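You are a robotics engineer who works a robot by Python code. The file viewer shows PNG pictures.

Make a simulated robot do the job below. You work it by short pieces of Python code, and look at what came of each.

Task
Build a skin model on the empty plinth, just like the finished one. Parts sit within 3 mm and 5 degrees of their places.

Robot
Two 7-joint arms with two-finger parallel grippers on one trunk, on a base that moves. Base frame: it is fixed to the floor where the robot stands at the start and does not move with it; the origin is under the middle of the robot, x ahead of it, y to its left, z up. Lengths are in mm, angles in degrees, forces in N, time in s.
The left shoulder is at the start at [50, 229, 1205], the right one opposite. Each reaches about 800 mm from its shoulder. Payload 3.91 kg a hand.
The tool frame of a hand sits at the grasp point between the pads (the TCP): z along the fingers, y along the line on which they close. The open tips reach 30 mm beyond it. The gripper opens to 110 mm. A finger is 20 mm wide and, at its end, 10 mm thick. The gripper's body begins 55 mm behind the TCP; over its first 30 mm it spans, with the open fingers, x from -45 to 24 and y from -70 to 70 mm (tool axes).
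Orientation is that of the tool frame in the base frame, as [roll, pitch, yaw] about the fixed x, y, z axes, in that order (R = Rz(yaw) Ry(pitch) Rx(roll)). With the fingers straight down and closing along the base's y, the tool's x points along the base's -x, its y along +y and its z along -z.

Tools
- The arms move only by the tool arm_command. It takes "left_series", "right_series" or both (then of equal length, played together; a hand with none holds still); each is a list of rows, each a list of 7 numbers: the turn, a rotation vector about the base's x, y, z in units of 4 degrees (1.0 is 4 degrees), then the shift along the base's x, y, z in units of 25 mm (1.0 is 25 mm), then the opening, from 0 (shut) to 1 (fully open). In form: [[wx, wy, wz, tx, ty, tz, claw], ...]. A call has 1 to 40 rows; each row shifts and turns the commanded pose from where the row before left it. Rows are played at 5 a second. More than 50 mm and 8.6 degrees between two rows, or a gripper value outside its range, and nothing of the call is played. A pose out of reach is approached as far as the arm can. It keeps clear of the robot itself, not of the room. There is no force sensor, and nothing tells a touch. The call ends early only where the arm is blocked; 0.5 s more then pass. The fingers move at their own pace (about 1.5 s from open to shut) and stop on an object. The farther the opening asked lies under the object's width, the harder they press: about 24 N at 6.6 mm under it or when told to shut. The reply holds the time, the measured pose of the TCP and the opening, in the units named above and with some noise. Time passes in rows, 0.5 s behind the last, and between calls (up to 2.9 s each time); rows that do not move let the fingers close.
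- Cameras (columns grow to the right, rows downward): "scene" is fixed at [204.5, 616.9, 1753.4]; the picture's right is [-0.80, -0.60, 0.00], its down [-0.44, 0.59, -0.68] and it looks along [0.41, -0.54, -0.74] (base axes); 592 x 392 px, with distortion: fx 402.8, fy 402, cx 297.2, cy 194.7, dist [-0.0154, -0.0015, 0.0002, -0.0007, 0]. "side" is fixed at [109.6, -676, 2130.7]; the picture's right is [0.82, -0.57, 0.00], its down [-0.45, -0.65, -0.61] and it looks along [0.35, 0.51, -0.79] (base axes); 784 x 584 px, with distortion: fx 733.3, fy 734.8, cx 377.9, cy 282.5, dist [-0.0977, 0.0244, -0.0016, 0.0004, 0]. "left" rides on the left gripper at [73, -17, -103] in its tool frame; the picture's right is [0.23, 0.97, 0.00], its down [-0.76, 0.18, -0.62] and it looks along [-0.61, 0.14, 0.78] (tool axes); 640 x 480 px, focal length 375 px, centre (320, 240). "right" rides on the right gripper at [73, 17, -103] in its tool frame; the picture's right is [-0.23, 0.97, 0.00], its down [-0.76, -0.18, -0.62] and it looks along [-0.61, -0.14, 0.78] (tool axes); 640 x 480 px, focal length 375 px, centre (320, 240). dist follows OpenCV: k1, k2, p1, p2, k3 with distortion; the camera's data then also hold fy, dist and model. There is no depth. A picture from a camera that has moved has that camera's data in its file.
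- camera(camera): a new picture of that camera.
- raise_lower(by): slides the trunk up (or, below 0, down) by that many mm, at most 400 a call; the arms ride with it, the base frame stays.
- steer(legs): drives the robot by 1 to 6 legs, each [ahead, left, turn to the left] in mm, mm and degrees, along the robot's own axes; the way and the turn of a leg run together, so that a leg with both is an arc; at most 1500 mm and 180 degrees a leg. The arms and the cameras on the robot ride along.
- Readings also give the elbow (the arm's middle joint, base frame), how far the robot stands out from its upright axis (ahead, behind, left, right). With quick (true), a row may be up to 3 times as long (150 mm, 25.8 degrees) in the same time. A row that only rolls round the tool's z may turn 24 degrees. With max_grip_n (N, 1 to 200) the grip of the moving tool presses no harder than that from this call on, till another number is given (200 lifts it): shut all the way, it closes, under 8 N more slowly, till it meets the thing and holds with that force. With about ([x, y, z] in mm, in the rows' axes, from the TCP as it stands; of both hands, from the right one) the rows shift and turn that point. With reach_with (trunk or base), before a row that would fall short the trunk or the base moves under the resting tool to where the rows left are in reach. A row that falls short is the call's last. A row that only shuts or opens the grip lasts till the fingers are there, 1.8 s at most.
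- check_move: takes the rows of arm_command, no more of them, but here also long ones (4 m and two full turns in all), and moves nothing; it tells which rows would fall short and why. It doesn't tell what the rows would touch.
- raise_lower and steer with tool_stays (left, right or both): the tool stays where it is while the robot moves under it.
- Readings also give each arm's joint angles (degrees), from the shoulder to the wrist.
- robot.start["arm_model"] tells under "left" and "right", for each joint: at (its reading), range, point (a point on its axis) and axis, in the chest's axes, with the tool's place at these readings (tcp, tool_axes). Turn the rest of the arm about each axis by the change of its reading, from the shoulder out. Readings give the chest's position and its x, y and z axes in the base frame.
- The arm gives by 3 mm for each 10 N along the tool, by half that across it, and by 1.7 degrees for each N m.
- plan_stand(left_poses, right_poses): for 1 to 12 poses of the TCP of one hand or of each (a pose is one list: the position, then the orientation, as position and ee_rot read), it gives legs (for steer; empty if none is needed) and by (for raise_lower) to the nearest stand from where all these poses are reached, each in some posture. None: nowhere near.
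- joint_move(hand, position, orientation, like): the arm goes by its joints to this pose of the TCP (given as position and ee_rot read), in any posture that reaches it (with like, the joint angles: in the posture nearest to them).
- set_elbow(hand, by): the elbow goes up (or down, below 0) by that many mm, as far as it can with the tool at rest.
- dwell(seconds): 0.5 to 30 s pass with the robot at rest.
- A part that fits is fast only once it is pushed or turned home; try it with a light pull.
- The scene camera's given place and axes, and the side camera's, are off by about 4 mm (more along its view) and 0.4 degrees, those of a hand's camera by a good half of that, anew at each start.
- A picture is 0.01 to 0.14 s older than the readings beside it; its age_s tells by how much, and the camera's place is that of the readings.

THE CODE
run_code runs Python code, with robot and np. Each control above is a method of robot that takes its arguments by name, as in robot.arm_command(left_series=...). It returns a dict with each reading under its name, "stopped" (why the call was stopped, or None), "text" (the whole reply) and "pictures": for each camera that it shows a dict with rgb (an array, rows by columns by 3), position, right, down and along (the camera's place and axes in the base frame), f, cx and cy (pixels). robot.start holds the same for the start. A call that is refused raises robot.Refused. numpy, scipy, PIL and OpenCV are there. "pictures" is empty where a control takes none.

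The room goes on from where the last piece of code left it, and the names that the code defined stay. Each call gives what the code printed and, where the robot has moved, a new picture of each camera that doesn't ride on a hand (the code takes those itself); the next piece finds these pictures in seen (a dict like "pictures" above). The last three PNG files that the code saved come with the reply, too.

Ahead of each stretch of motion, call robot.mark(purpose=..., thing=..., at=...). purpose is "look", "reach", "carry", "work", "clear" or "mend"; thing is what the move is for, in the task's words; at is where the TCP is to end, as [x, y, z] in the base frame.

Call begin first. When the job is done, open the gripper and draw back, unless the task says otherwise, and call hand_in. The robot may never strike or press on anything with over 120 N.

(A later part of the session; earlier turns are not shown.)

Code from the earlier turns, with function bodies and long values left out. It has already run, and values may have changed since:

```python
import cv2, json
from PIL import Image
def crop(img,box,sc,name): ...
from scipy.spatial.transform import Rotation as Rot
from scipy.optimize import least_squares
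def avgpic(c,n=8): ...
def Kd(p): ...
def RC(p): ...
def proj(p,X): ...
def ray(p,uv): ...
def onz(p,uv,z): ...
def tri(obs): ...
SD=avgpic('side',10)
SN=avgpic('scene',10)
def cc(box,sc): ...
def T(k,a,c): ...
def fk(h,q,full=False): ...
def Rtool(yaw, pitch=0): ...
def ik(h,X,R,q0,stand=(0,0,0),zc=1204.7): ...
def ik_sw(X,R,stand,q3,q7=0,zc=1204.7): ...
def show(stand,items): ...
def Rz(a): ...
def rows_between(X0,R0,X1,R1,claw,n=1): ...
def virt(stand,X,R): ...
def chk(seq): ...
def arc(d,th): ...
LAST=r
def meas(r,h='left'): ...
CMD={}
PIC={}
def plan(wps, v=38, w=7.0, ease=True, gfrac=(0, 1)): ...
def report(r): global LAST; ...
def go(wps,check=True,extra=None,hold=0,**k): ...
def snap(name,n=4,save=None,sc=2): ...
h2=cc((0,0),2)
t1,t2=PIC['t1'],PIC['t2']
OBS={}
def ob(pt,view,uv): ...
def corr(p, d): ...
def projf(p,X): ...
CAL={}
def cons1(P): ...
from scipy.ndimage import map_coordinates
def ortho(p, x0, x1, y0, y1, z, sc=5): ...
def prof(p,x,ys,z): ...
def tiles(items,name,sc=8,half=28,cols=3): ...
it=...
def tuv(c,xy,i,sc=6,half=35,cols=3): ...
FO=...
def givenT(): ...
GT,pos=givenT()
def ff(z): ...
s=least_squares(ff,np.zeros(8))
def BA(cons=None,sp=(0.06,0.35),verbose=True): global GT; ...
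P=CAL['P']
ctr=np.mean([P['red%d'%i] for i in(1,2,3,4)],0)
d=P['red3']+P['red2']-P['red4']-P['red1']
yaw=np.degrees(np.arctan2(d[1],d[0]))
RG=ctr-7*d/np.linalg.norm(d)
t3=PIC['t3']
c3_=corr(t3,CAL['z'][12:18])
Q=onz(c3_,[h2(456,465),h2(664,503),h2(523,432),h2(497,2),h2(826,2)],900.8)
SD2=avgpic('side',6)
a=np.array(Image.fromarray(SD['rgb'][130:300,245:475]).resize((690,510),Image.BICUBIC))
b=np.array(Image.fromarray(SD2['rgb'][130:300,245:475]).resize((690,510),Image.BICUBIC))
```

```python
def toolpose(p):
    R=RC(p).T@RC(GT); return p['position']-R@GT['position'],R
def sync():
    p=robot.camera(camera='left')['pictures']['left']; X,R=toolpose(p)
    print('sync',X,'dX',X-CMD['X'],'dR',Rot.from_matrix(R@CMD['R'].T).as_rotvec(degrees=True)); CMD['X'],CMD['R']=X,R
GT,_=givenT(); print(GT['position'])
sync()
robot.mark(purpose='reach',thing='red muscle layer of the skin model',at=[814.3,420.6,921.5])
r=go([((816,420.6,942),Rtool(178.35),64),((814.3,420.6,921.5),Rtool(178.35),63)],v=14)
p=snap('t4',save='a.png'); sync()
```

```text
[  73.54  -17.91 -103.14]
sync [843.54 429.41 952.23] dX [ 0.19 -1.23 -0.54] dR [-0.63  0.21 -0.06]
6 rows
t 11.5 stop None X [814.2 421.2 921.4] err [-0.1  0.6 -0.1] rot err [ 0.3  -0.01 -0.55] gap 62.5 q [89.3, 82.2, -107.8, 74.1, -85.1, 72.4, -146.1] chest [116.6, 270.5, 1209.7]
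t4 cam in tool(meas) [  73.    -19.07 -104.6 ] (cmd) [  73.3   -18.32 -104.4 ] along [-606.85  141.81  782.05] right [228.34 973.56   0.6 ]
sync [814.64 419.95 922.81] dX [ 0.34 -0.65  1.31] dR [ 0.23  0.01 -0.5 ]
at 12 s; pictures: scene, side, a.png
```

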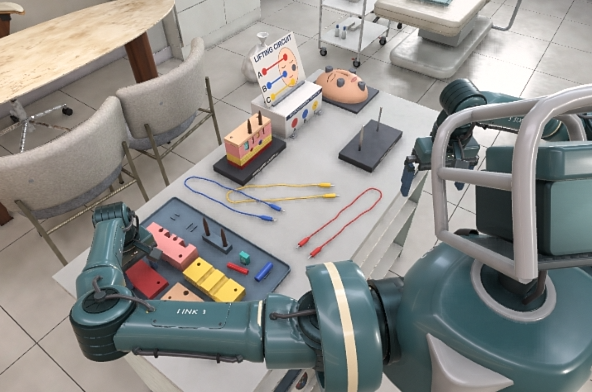

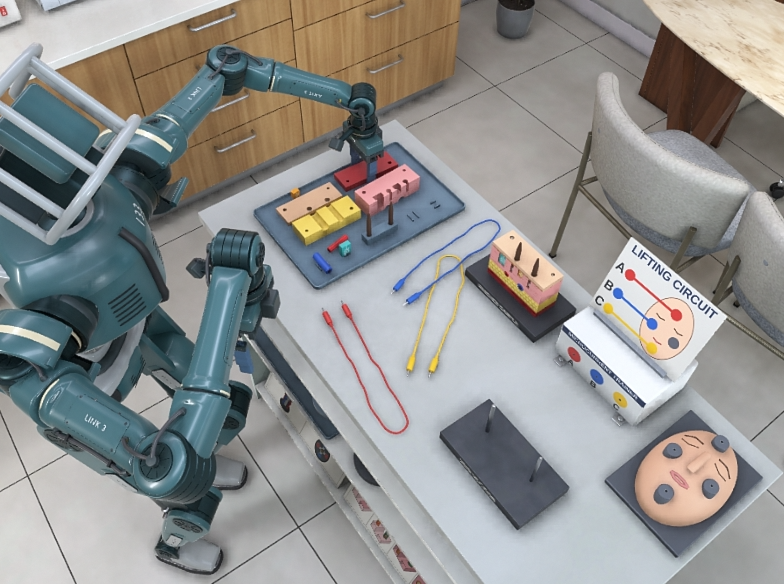

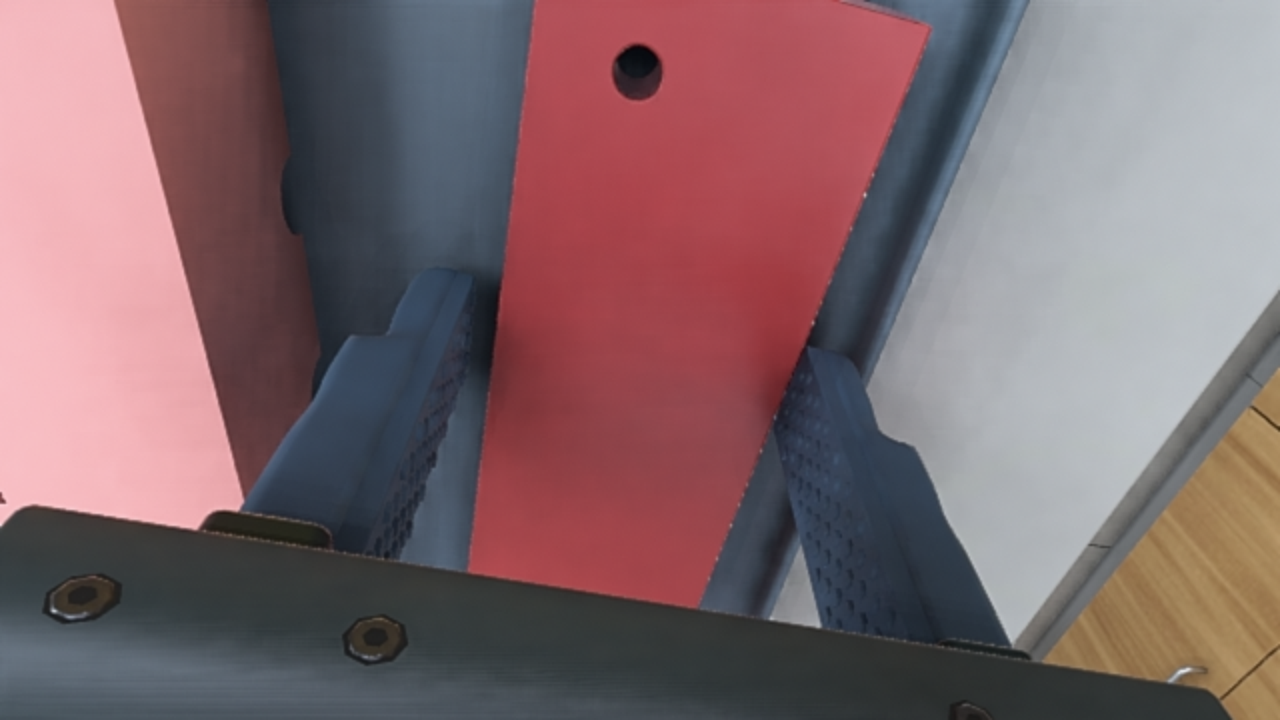

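```python
def edge_search(img,uv,nrm,rng=4.,mode=None):
    ts=np.arange(-rng,rng+.01,.25); f=img.astype(float)
    tan=np.c_[-nrm[:,1],nrm[:,0]]; prof=0
    for o in(-1,0,1):
        pp=uv[:,None,:]+ts[None,:,None]*nrm[:,None,:]+o*.7*tan[:,None,:]
        prof=prof+np.stack([map_coordinates(f[...,c],[pp[...,1],pp[...,0]],order=1,mode='nearest') for c in range(3)],-1)/3
    from scipy.ndimage import gaussian_filter1d
    d=gaussian_filter1d(prof,2.0,axis=1,order=1)*4; g=np.linalg.norm(d,axis=2)
    k=np.clip(g.argmax(1),1,len(ts)-2); i=np.arange(len(k))
    a,b,c=g[i,k-1],g[i,k],g[i,k+1]; off=np.clip(.5*(a-c)/np.minimum(a-2*b+c,-1e-6),-1,1)
    t=ts[k]+off*.25; ok=(b>5)&(k>1)&(k<len(ts)-2)
    return uv+t[:,None]*nrm,ok
def seg(a,b,step=2.):
    a,b=np.array(a,float),np.array(b,float); n=max(2,int(np.linalg.norm(b-a)/step)); t=(np.arange(n)+.5)/n
    return np.c_[a+t[:,None]*(b-a),np.tile((b-a)/np.linalg.norm(b-a),(n,1))]
def circ(c,r,n=36):
    a=np.arange(n)*2*np.pi/n; return np.c_[c[0]+r*np.cos(a),c[1]+r*np.sin(a),np.full(n,c[2]),-np.sin(a),np.cos(a),np.zeros(n)]
def bodymask(uv): return (uv[:,1]<248+(uv[:,0]-10)*0.145)&(uv[:,1]>2)&(uv[:,0]>2)&(uv[:,0]<637)
def fit(cams,model,z0,sig,rngs=(5,3,2),masks=None,draw=None,sc=2,quiet=False):
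    # cams: list of pictures (with rgb); model(z)-> N x 6 points+tangents in the cams' frame
    z=np.array(z0,float); z0=z.copy(); sig=np.array(sig,float)
    for rng in rngs:
        M=model(z); D=[]
        for j,c in enumerate(cams):
            uv=projf(c,M[:,:3]); t=projf(c,M[:,:3]+.2*M[:,3:])-uv; t/=np.linalg.norm(t,axis=1)[:,None]; n=np.c_[-t[:,1],t[:,0]]
            e,ok=edge_search(c['rgb'],uv,n,rng)
            if 'dist' not in c: ok&=bodymask(uv)
            if masks: ok&=masks(j,uv,M)
            D.append((e[ok],n[ok],ok))
        def f(z):
            M=model(z); return np.concatenate([((projf(c,M[ok,:3])-e)*n).sum(1)/.4 for c,(e,n,ok) in zip(cams,D)]+[(z-z0)/sig])
        s=least_squares(f,z,loss='cauchy',f_scale=1.5); z=s.x
    sg=np.sqrt(np.diag(np.linalg.inv(s.jac.T@s.jac)))
    if not quiet: print('fit',z,'+-',sg,'n',[int(d[2].sum()) for d in D],'med',round(float(np.median(np.abs(s.fun)))*.4,2))
    if draw:
        ims=[]
        for c,(e,n,ok) in zip(cams,D):
            uv=projf(c,model(z)[:,:3]); H,W=c['rgb'].shape[:2]
            x0,y0=np.maximum(uv[ok].min(0)-25,0).astype(int); x1,y1=np.minimum(uv[ok].max(0)+25,[W,H]).astype(int)
            k=min(800/(y1-y0),(1400/len(cams))/(x1-x0))
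            im=cv2.resize(c['rgb'][y0:y1,x0:x1],None,fx=k,fy=k,interpolation=cv2.INTER_CUBIC)
            for u,o in zip(uv,ok): cv2.circle(im,(int(round((u[0]-x0+.5)*k-.5)),int(round((u[1]-y0+.5)*k-.5))),1,(0,255,0) if o else (0,0,255),-1)
            ims.append(np.pad(im,((0,802-im.shape[0]),(0,0),(0,0))))
        Image.fromarray(np.hstack(ims)).save(draw)
    return z
def xf(M,X,R): return np.c_[M[:,:3]@R.T+X,M[:,3:]@R.T]
def intool(p): c=dict(CAL['T']); c['rgb']=p['rgb']; return c
# slab in the tool frame: small hole at +x, holes on the -y side
def slab_tool(z):
    x,y,h,rx,ry,rz,r1,r2,hy=z
    M=np.vstack([seg((-75,-28,0),(75,-28,0)),seg((-75,28,0),(75,28,0)),seg((75,-28,0),(75,28,0)),seg((-75,-28,0),(-75,28,0)),circ((60,-hy,0),r1),circ((-60,-hy,0),r2)])
    return xf(M,np.array([x,y,h]),Rot.from_euler('xyz',[rx,ry,rz],degrees=True).as_matrix())
z=fit([intool(PIC['t4'])],slab_tool,[-7,1.5,21.5,0,0,0,4,5,12],[5,5,5,.3,.3,2,1,1,.5],rngs=(8,4,2),draw='a.png')
```

```text
fit [-8.49  1.02 20.19 -0.11 -0.2  -0.21  3.69  5.   11.97] +- [0.03 0.03 0.12 0.29 0.11 0.03 0.02 1.   0.05] n [159] med 0.14
at 12 s; pictures: a.png
```

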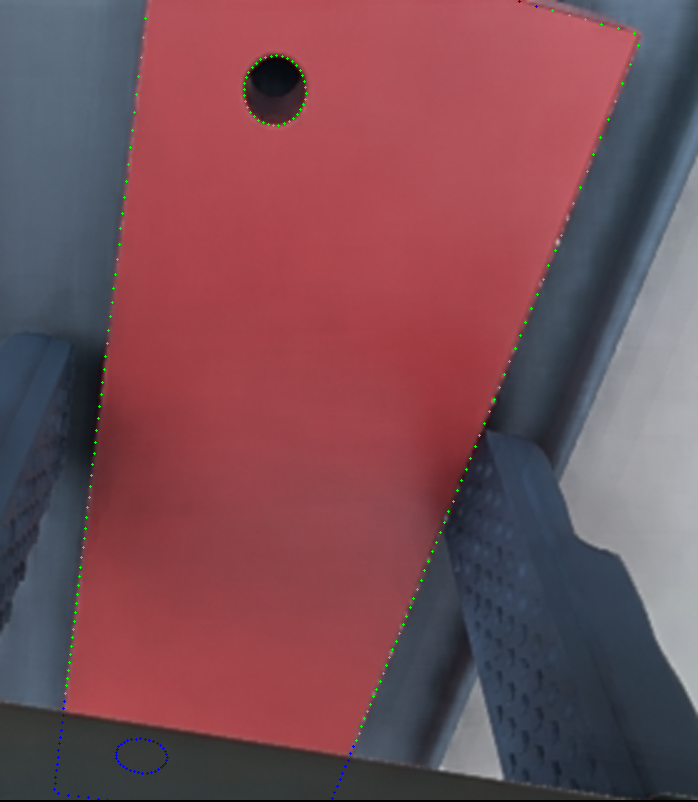

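```python
def grip(gap,dX=(0,0,0),extra=None):
    rows=[]
    if np.linalg.norm(dX)>0: rows.append([0,0,0,*[float(a)/25 for a in dX],CMD['g']/110]); CMD['X']=CMD['X']+dX
    rows.append([0,0,0,0,0,0,gap/110])
    r=robot.arm_command(left_series=rows,**(extra or {})); CMD['g']=gap; report(r); return r
r=grip(0)
p=snap('t5'); z=fit([intool(p)],slab_tool,[-8.5,0,20.2,0,0,0,3.7,5,12],[5,5,5,1,1,2,1,1,.2],rngs=(6,3,2))
sync()
robot.mark(purpose='carry',thing='red muscle layer of the skin model',at=[604,-347,931])
X=CMD['X']
r=go([(X+[0,0,35],Rtool(178.35),0),((770,330,1070),Rtool(195),0)],v=32)
p=snap('t6',save='a.png'); z=fit([intool(p)],slab_tool,z,[5,5,5,2,2,2,1,1,.2],rngs=(6,3,2))
```

```text
t 12.5 stop None X [814.2 421.5 921.4] err [-0.44  1.55 -1.41] rot err [ 0.07 -0.02  0.15] gap 55.4 q [89.3, 82.2, -107.8, 74.1, -85.1, 72.4, -146.2] chest [116.7, 270.6, 1209.7]
t5 cam in tool(meas) [  73.17  -18.72 -104.6 ] (cmd) [  73.66  -17.51 -103.13] along [-607.26  139.49  782.14] right [225.14 974.34   1.  ]
fit [-8.52 -0.27 20.19  0.1  -0.12 -0.18  3.69  5.   12.02] +- [0.06 0.06 0.2  0.7  0.12 0.03 0.02 1.   0.07] n [159] med 0.16
sync [814.53 420.32 922.8 ] dX [-0.11  0.37 -0.01] dR [-0.03  0.    0.01]
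8 rows
t 14.5 stop None X [ 770.9  329.8 1070. ] err [ 0.9 -0.2  0. ] rot err [ 0.34 -0.11  0.3 ] gap 55.4 q [101.9, 79.4, -95.5, 88.8, -88.2, 96.5, -110.5] chest [117.0, 270.7, 1213.3]
t6 cam in tool(meas) [  73.51  -17.1  -102.35] (cmd) [  72.96  -18.45 -102.  ] along [-607.27  143.59  781.39] right [228.81 973.51  -1.1 ]
fit [-8.33 -0.22 20.8   0.27  0.42 -0.35  3.81  5.   11.97] +- [0.05 0.05 0.19 0.62 0.12 0.03 0.02 1.   0.07] n [159] med 0.12
at 15 s; pictures: scene, side, a.png
```

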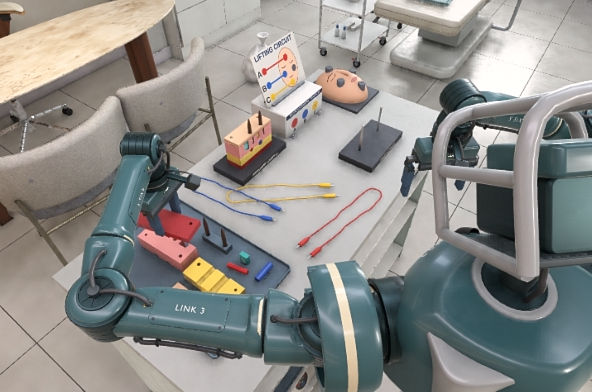

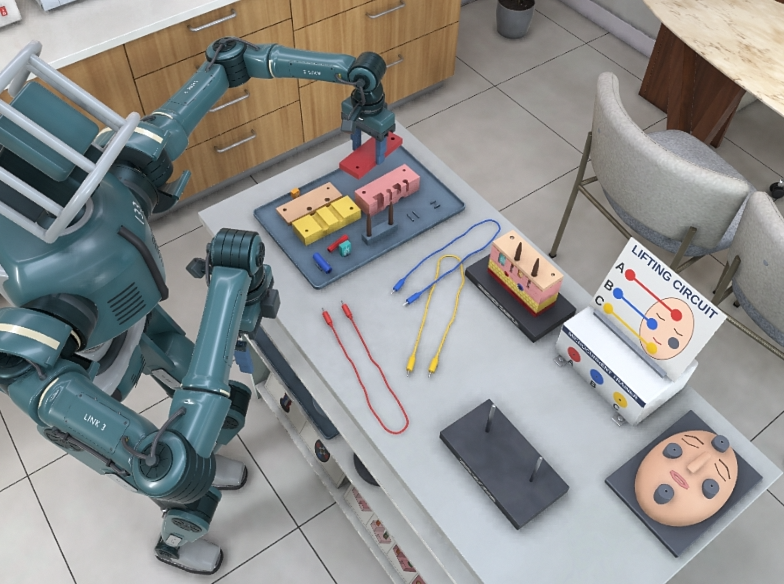

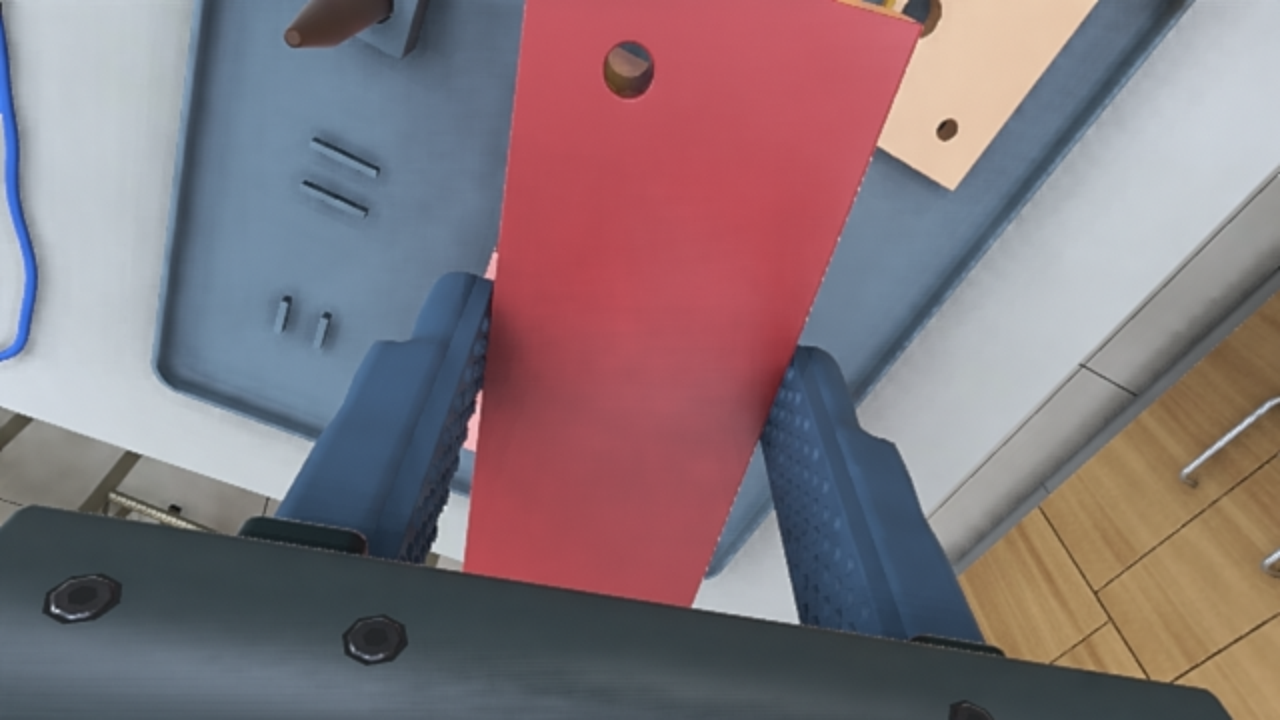

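```python
ZR=z.copy()
z3=fit([intool(PIC['t3'])],slab_tool,[22,-8,52,0,0,0,3.7,4.7,12],[5,5,5,.5,.5,2,1,1,.2],rngs=(8,4,2),draw='a.png')
z4=fit([intool(PIC['t4'])],slab_tool,[-8.5,1,20,0,0,0,3.7,4.7,12],[5,5,5,.5,.5,2,1,1,.2],rngs=(8,4,2))
for nm,zz in (('t3',z3),('t4',z4)):
    p=PIC[nm]; Xc,Rc=toolpose(p); Rs=Rot.from_euler('xyz',zz[3:6],degrees=True).as_matrix()
    print(nm,'by reading',p['Xm']+p['Rm']@zz[:3],Rot.from_matrix(p['Rm']@Rs).as_euler('xyz',degrees=True),'by camera',Xc+Rc@zz[:3],Rot.from_matrix(Rc@Rs).as_euler('xyz',degrees=True))
print(robot.camera(camera='left')['text'])
```

```text
fit [21.12 -8.29 51.08 -0.42 -0.08 -0.15  3.7   4.55 12.01] +- [0.15 0.03 0.11 0.23 0.15 0.04 1.   0.04 0.06] n [175] med 0.1
fit [-8.5   1.01 20.21 -0.2  -0.21 -0.21  3.69  4.7  11.97] +- [0.04 0.04 0.14 0.42 0.11 0.03 0.02 1.   0.06] n [159] med 0.14
t3 by reading [822.6  421.22 902.45] [-179.82   -0.02  178.15] by camera [821.96 421.29 901.32] [-179.78   -0.11  178.17]
t4 by reading [822.74 421.99 901.19] [179.5    0.21 178.01] by camera [823.17 420.72 902.6 ] [179.57   0.19 178.06]
taken
at 15 s; pictures: a.png
```

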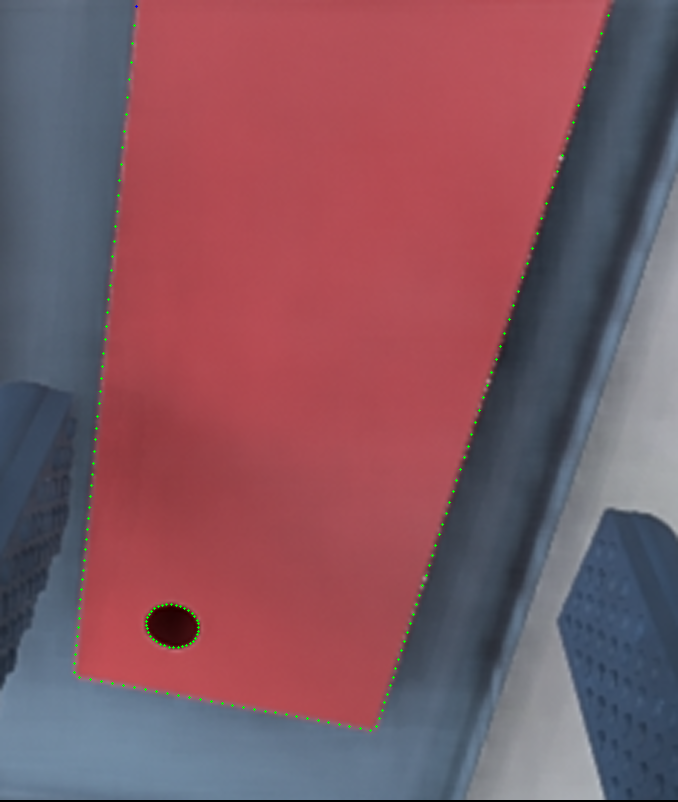

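```python
def toolpose2(p):
    Xc,Rc=toolpose(p); return (Xc+p['Xm'])/2,Rot.from_matrix([Rc,p['Rm']]).mean().as_matrix()
def sync():
    p=robot.camera(camera='left')['pictures']['left']; p['Xm'],p['Rm']=meas(LAST); X,R=toolpose2(p)
    print('sync',X,Rot.from_matrix(R).as_euler('xyz',degrees=True),'dX',X-CMD['X'],'dR',Rot.from_matrix(R@CMD['R'].T).as_rotvec(degrees=True)); CMD['X'],CMD['R']=X,R
robot.mark(purpose='carry',thing='red muscle layer of the skin model',at=[771,70,1070])
v=Rz(44.7)[:2,:2]@np.array([1,-260.])
r=robot.steer(legs=[[float(v[0]),float(v[1]),0]]); print(r['text']); LAST=r; sync()
p=snap('c1',save='a.png'); z=fit([intool(p)],slab_tool,ZR,[5,5,5,2,2,2,1,1,.2],rngs=(6,3,2))
```

```text
clock: 17.1
left_position: [772.3, 71.2, 1069.5]
left_ee_rot: [179.8, 0.2, -164.8]
left_finger_gap: 55.4
left_joint angles: [101.9, 79.4, -95.5, 88.7, -88.2, 96.4, -110.6]
left_elbow: [581.9, 300.5, 1227.1]
right_position: [320.6, -277.8, 1163.4]
right_ee_rot: [179.9, 0.0, 135.2]
right_finger_gap: 109.9
right_joint angles: [97.8, 26.0, -70.7, 113.5, -73.9, 107.7, -88.8]
right_elbow: [112.0, -472.7, 1254.7]
trunk travel left (down, up): [-432.0, 71.0]
robot x, y, heading: [120.7, 13.5, -44.4]
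stands out: [483.0, 295.0, 582.0, 412.0]
chest position: [118.1, 12.0, 1211.4]
chest axes: [[0.7102, -0.704, -0.0004], [0.704, 0.7102, 0.0001], [0.0002, -0.0003, 1.0]]
sync [ 771.84   70.43 1069.49] [ 179.79    0.12 -164.76] dX [   1.84 -259.57   -0.51] dR [ 0.24 -0.06  0.24]
c1 cam in tool(meas) [  74.51  -19.3  -103.33] (cmd) [  74.03  -18.6  -103.23] along [-604.86  143.48  783.32] right [228.67 973.42  -1.7 ]
fit [-8.36 -0.02 20.16  2.54  0.19 -0.25  3.68  5.   12.23] +- [0.05 0.04 0.23 0.59 0.12 0.03 0.02 1.   0.07] n [158] med 0.11
at 17 s; pictures: scene, side, a.png
```

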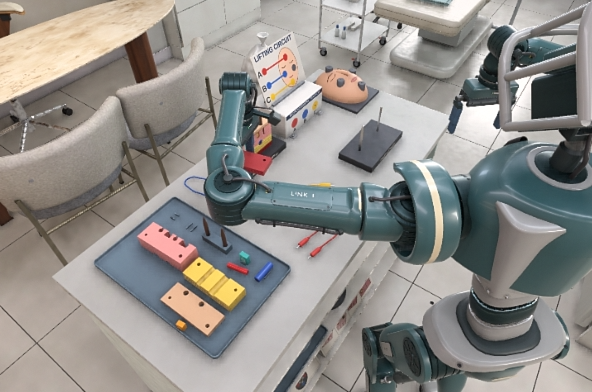

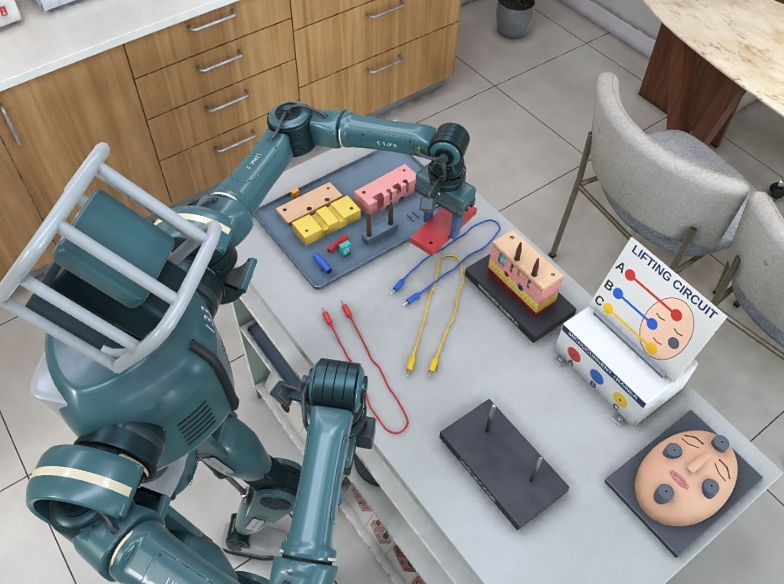

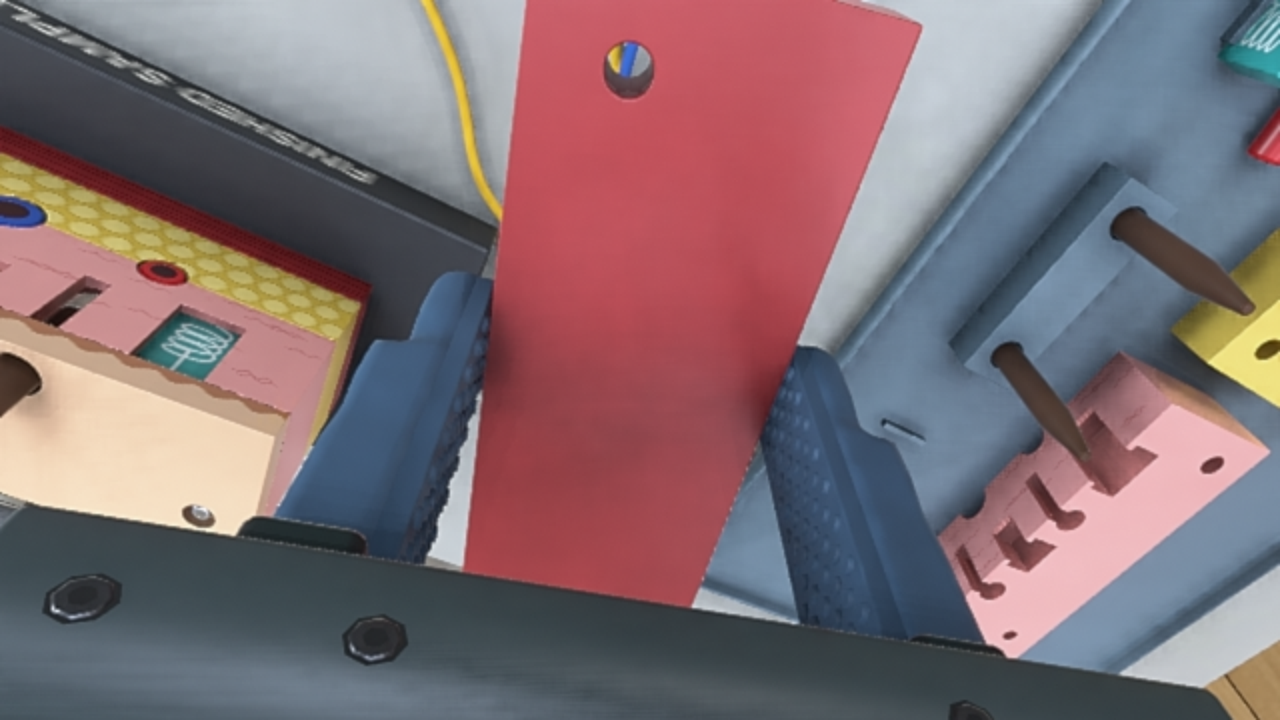

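```python
robot.mark(purpose='carry',thing='red muscle layer of the skin model',at=[605,-355,943])
r=go([((712,-322,1075),Rtool(266),0)],v=40)
p=snap('c2',save='a.png'); sync()
```

```text
13 rows
t 20.1 stop None X [ 712.3 -321.5 1075.2] err [0.3 0.5 0.2] rot err [-0.11 -0.09  0.  ] gap 55.4 q [96.2, 1.1, -94.2, 11.3, -84.7, 95.2, -39.1] chest [119.1, 11.8, 1203.3]
c2 cam in tool(meas) [  74.19  -15.48 -102.74] (cmd) [  73.49  -15.56 -103.1 ] along [-607.2   143.87  781.39] right [227.19 973.82  -2.7 ]
sync [ 710.96 -321.74 1075.02] [-179.96   -0.1   -94.01] dX [-1.04  0.26  0.02] dR [-0.11 -0.03 -0.01]
at 20 s; pictures: scene, side, a.png
```

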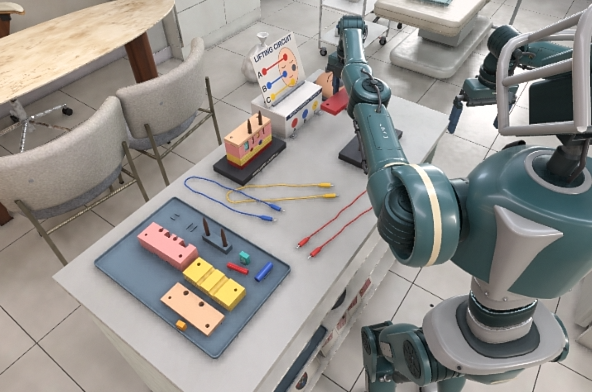

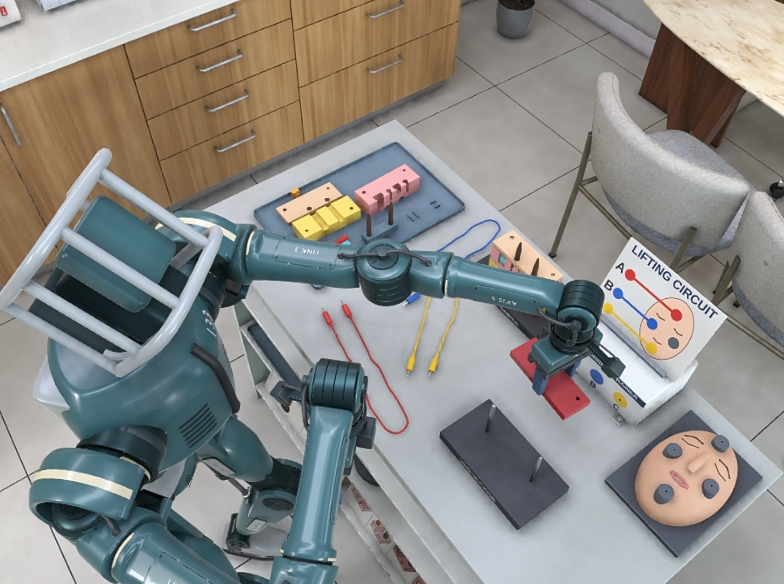

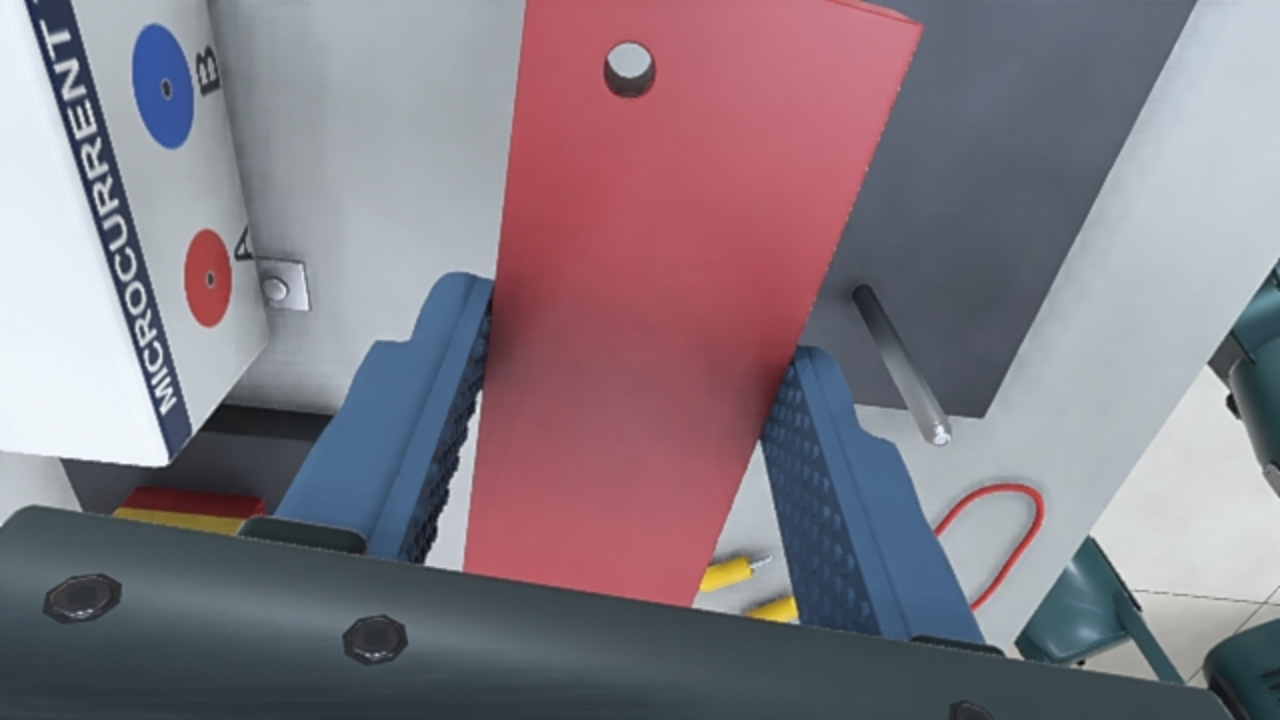

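```python
def camat(X,R):
    T=CAL['T']; return {'position':np.array(X,float)+R@T['position'],'right':R@T['right'],'down':R@T['down'],'along':R@T['along'],'f':375.,'cx':320.,'cy':240.}
def camof(p):
    c=camat(*toolpose2(p)); c['rgb']=p['rgb']; return c
c=camof(PIC['c2']); print(projf(c,[P['pinL_top'],P['pinL_bot'],P['pl_FL']])*2)
img=cv2.resize(PIC['c2']['rgb'][:360],None,fx=2,fy=2,interpolation=cv2.INTER_CUBIC)
for X,col in (((655,-358,1056),(0,255,0)),((660,-362,1056),(255,255,0)),((658,-362,1048),(0,255,255))):
    c=camat(X,Rtool(271.2))
    for a,b in(('pinL_top','pinL_bot'),('pinR_top','pinR_bot')):
        u=(projf(c,[P[a],P[b]])*2).astype(int); cv2.line(img,tuple(u[0]),tuple(u[1]),col,1); cv2.circle(img,tuple(u[0]),14,col,1)
Image.fromarray(img).save('a.png')
crop(PIC['c2']['rgb'],(410,130,510,235),9,'b.png')
```

```text
[[949.75 446.76]
 [866.56 294.94]
 [988.66 420.68]]
at 20 s; pictures: a.png, b.png
```

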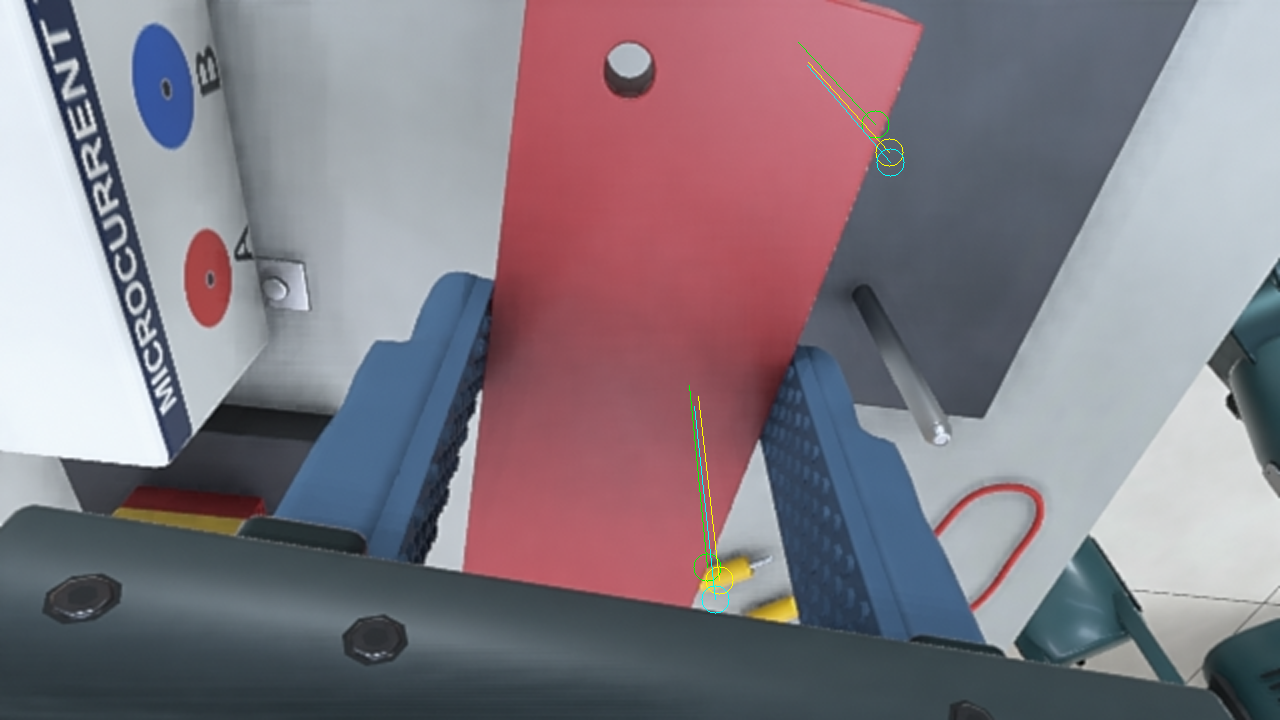

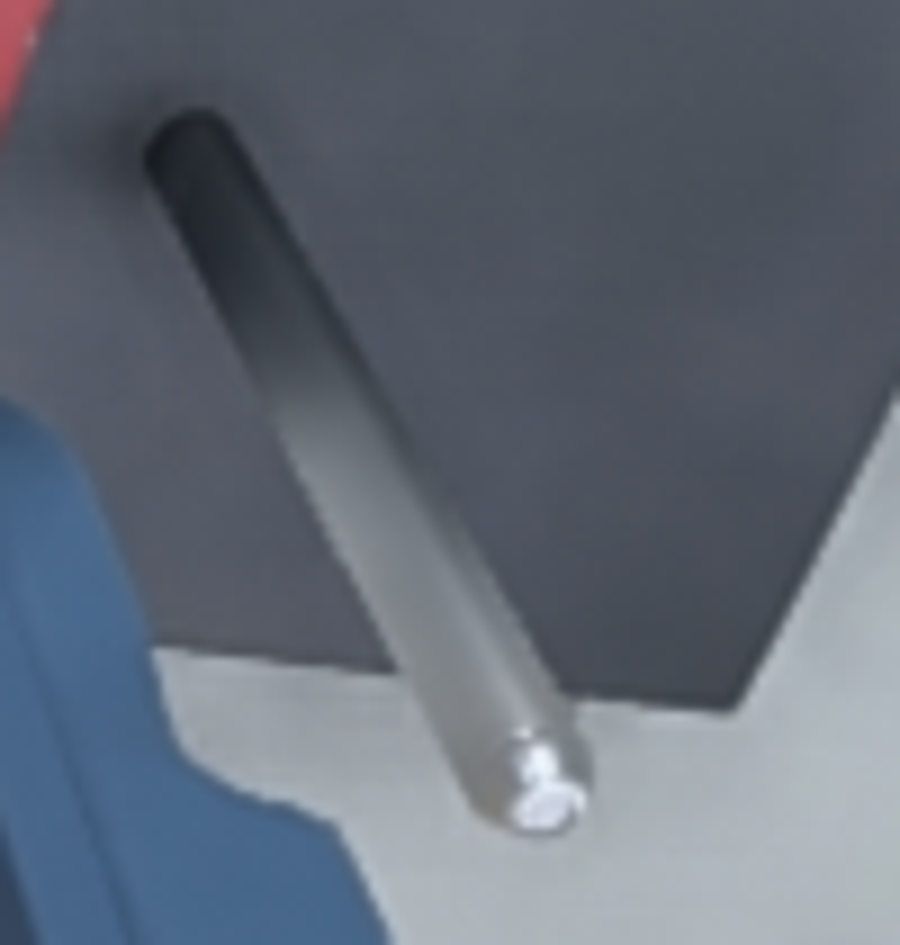

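```python
r=go([((672,-351,1056),Rtool(271.1),0)],v=22)
p=snap('c3',n=6,save='a.png'); sync()
```

```text
5 rows
t 21.8 stop None X [ 673.5 -351.  1055.2] err [ 1.5  0.  -0.8] rot err [0.19 0.3  0.1 ] gap 55.4 q [94.6, -1.3, -94.1, 15.8, -84.6, 93.6, -27.0] chest [119.1, 11.8, 1203.3]
c3 cam in tool(meas) [  74.23  -17.49 -104.65] (cmd) [  74.59  -19.67 -103.5 ] along [-608.04  140.45  781.37] right [226.74 973.97   1.41]
sync [ 673.42 -351.3  1055.97] [179.75   0.22 -88.82] dX [ 1.42 -0.3  -0.03] dR [0.22 0.25 0.08]
at 22 s; pictures: scene, side, a.png
```

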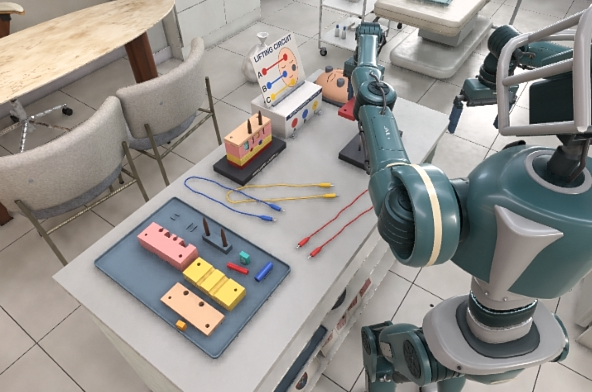

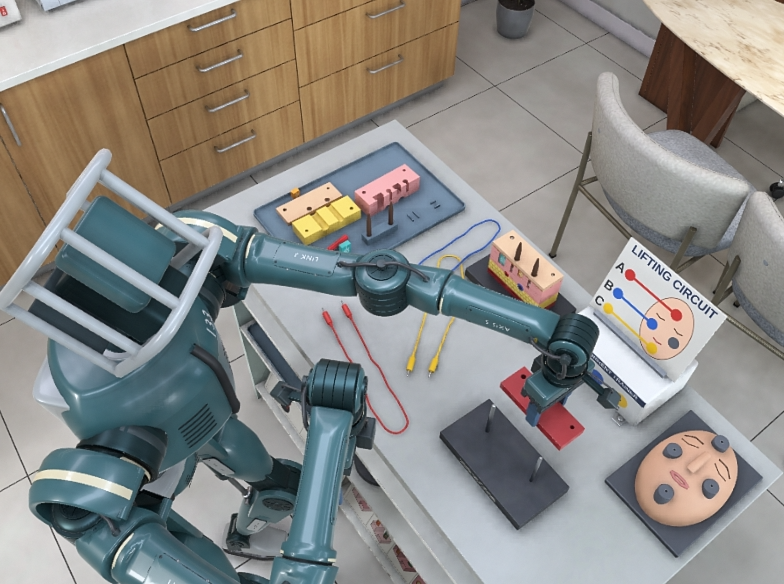

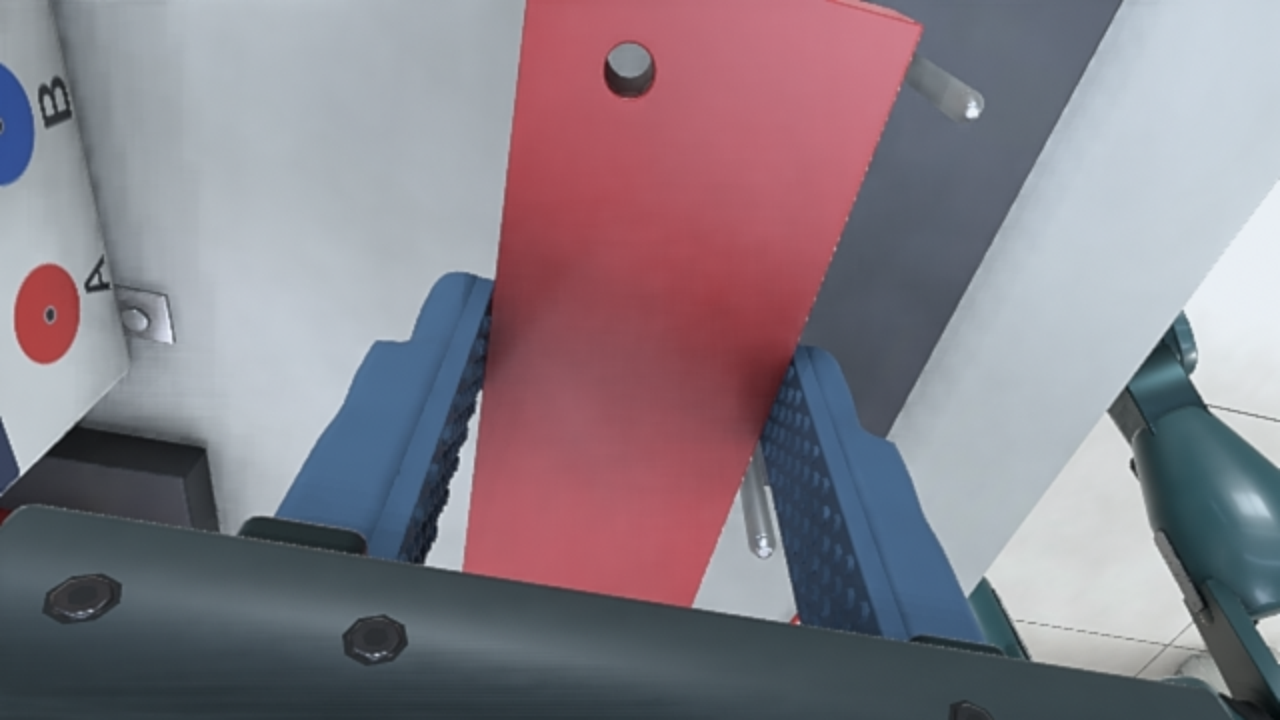

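```python
c2p,c3p,c1p,t6=PIC['c2'],PIC['c3'],PIC['c1'],PIC['t6']
it=[(c3p['rgb'],(484,52)),(c3p['rgb'],(382,272)),(c2p['rgb'],(469,217)),(c2p['rgb'],(432,148)),(c2p['rgb'],(492,207)),(c2p['rgb'],(105,140)),(c3p['rgb'],(25,157)),(c2p['rgb'],(140,145)),(c3p['rgb'],(70,162)),(c1p['rgb'],(100,257)),(c1p['rgb'],(81,136)),(c1p['rgb'],(185,143))]
tiles(it,'a.png',sc=9,half=18,cols=4)
it2=[(c1p['rgb'],(606,232)),(c1p['rgb'],(505,317)),(c1p['rgb'],(622,154)),(c1p['rgb'],(543,227)),(c1p['rgb'],(622,222)),(c1p['rgb'],(622,178)),(t6['rgb'],(147,19)),(t6['rgb'],(474,65)),(t6['rgb'],(477,94)),(t3['rgb'],(104,220)),(t3['rgb'],(18,238)),(t2['rgb'],(187,227))]
tiles(it2,'b.png',sc=9,half=18,cols=4)
```

```text
at 22 s; pictures: a.png, b.png
```

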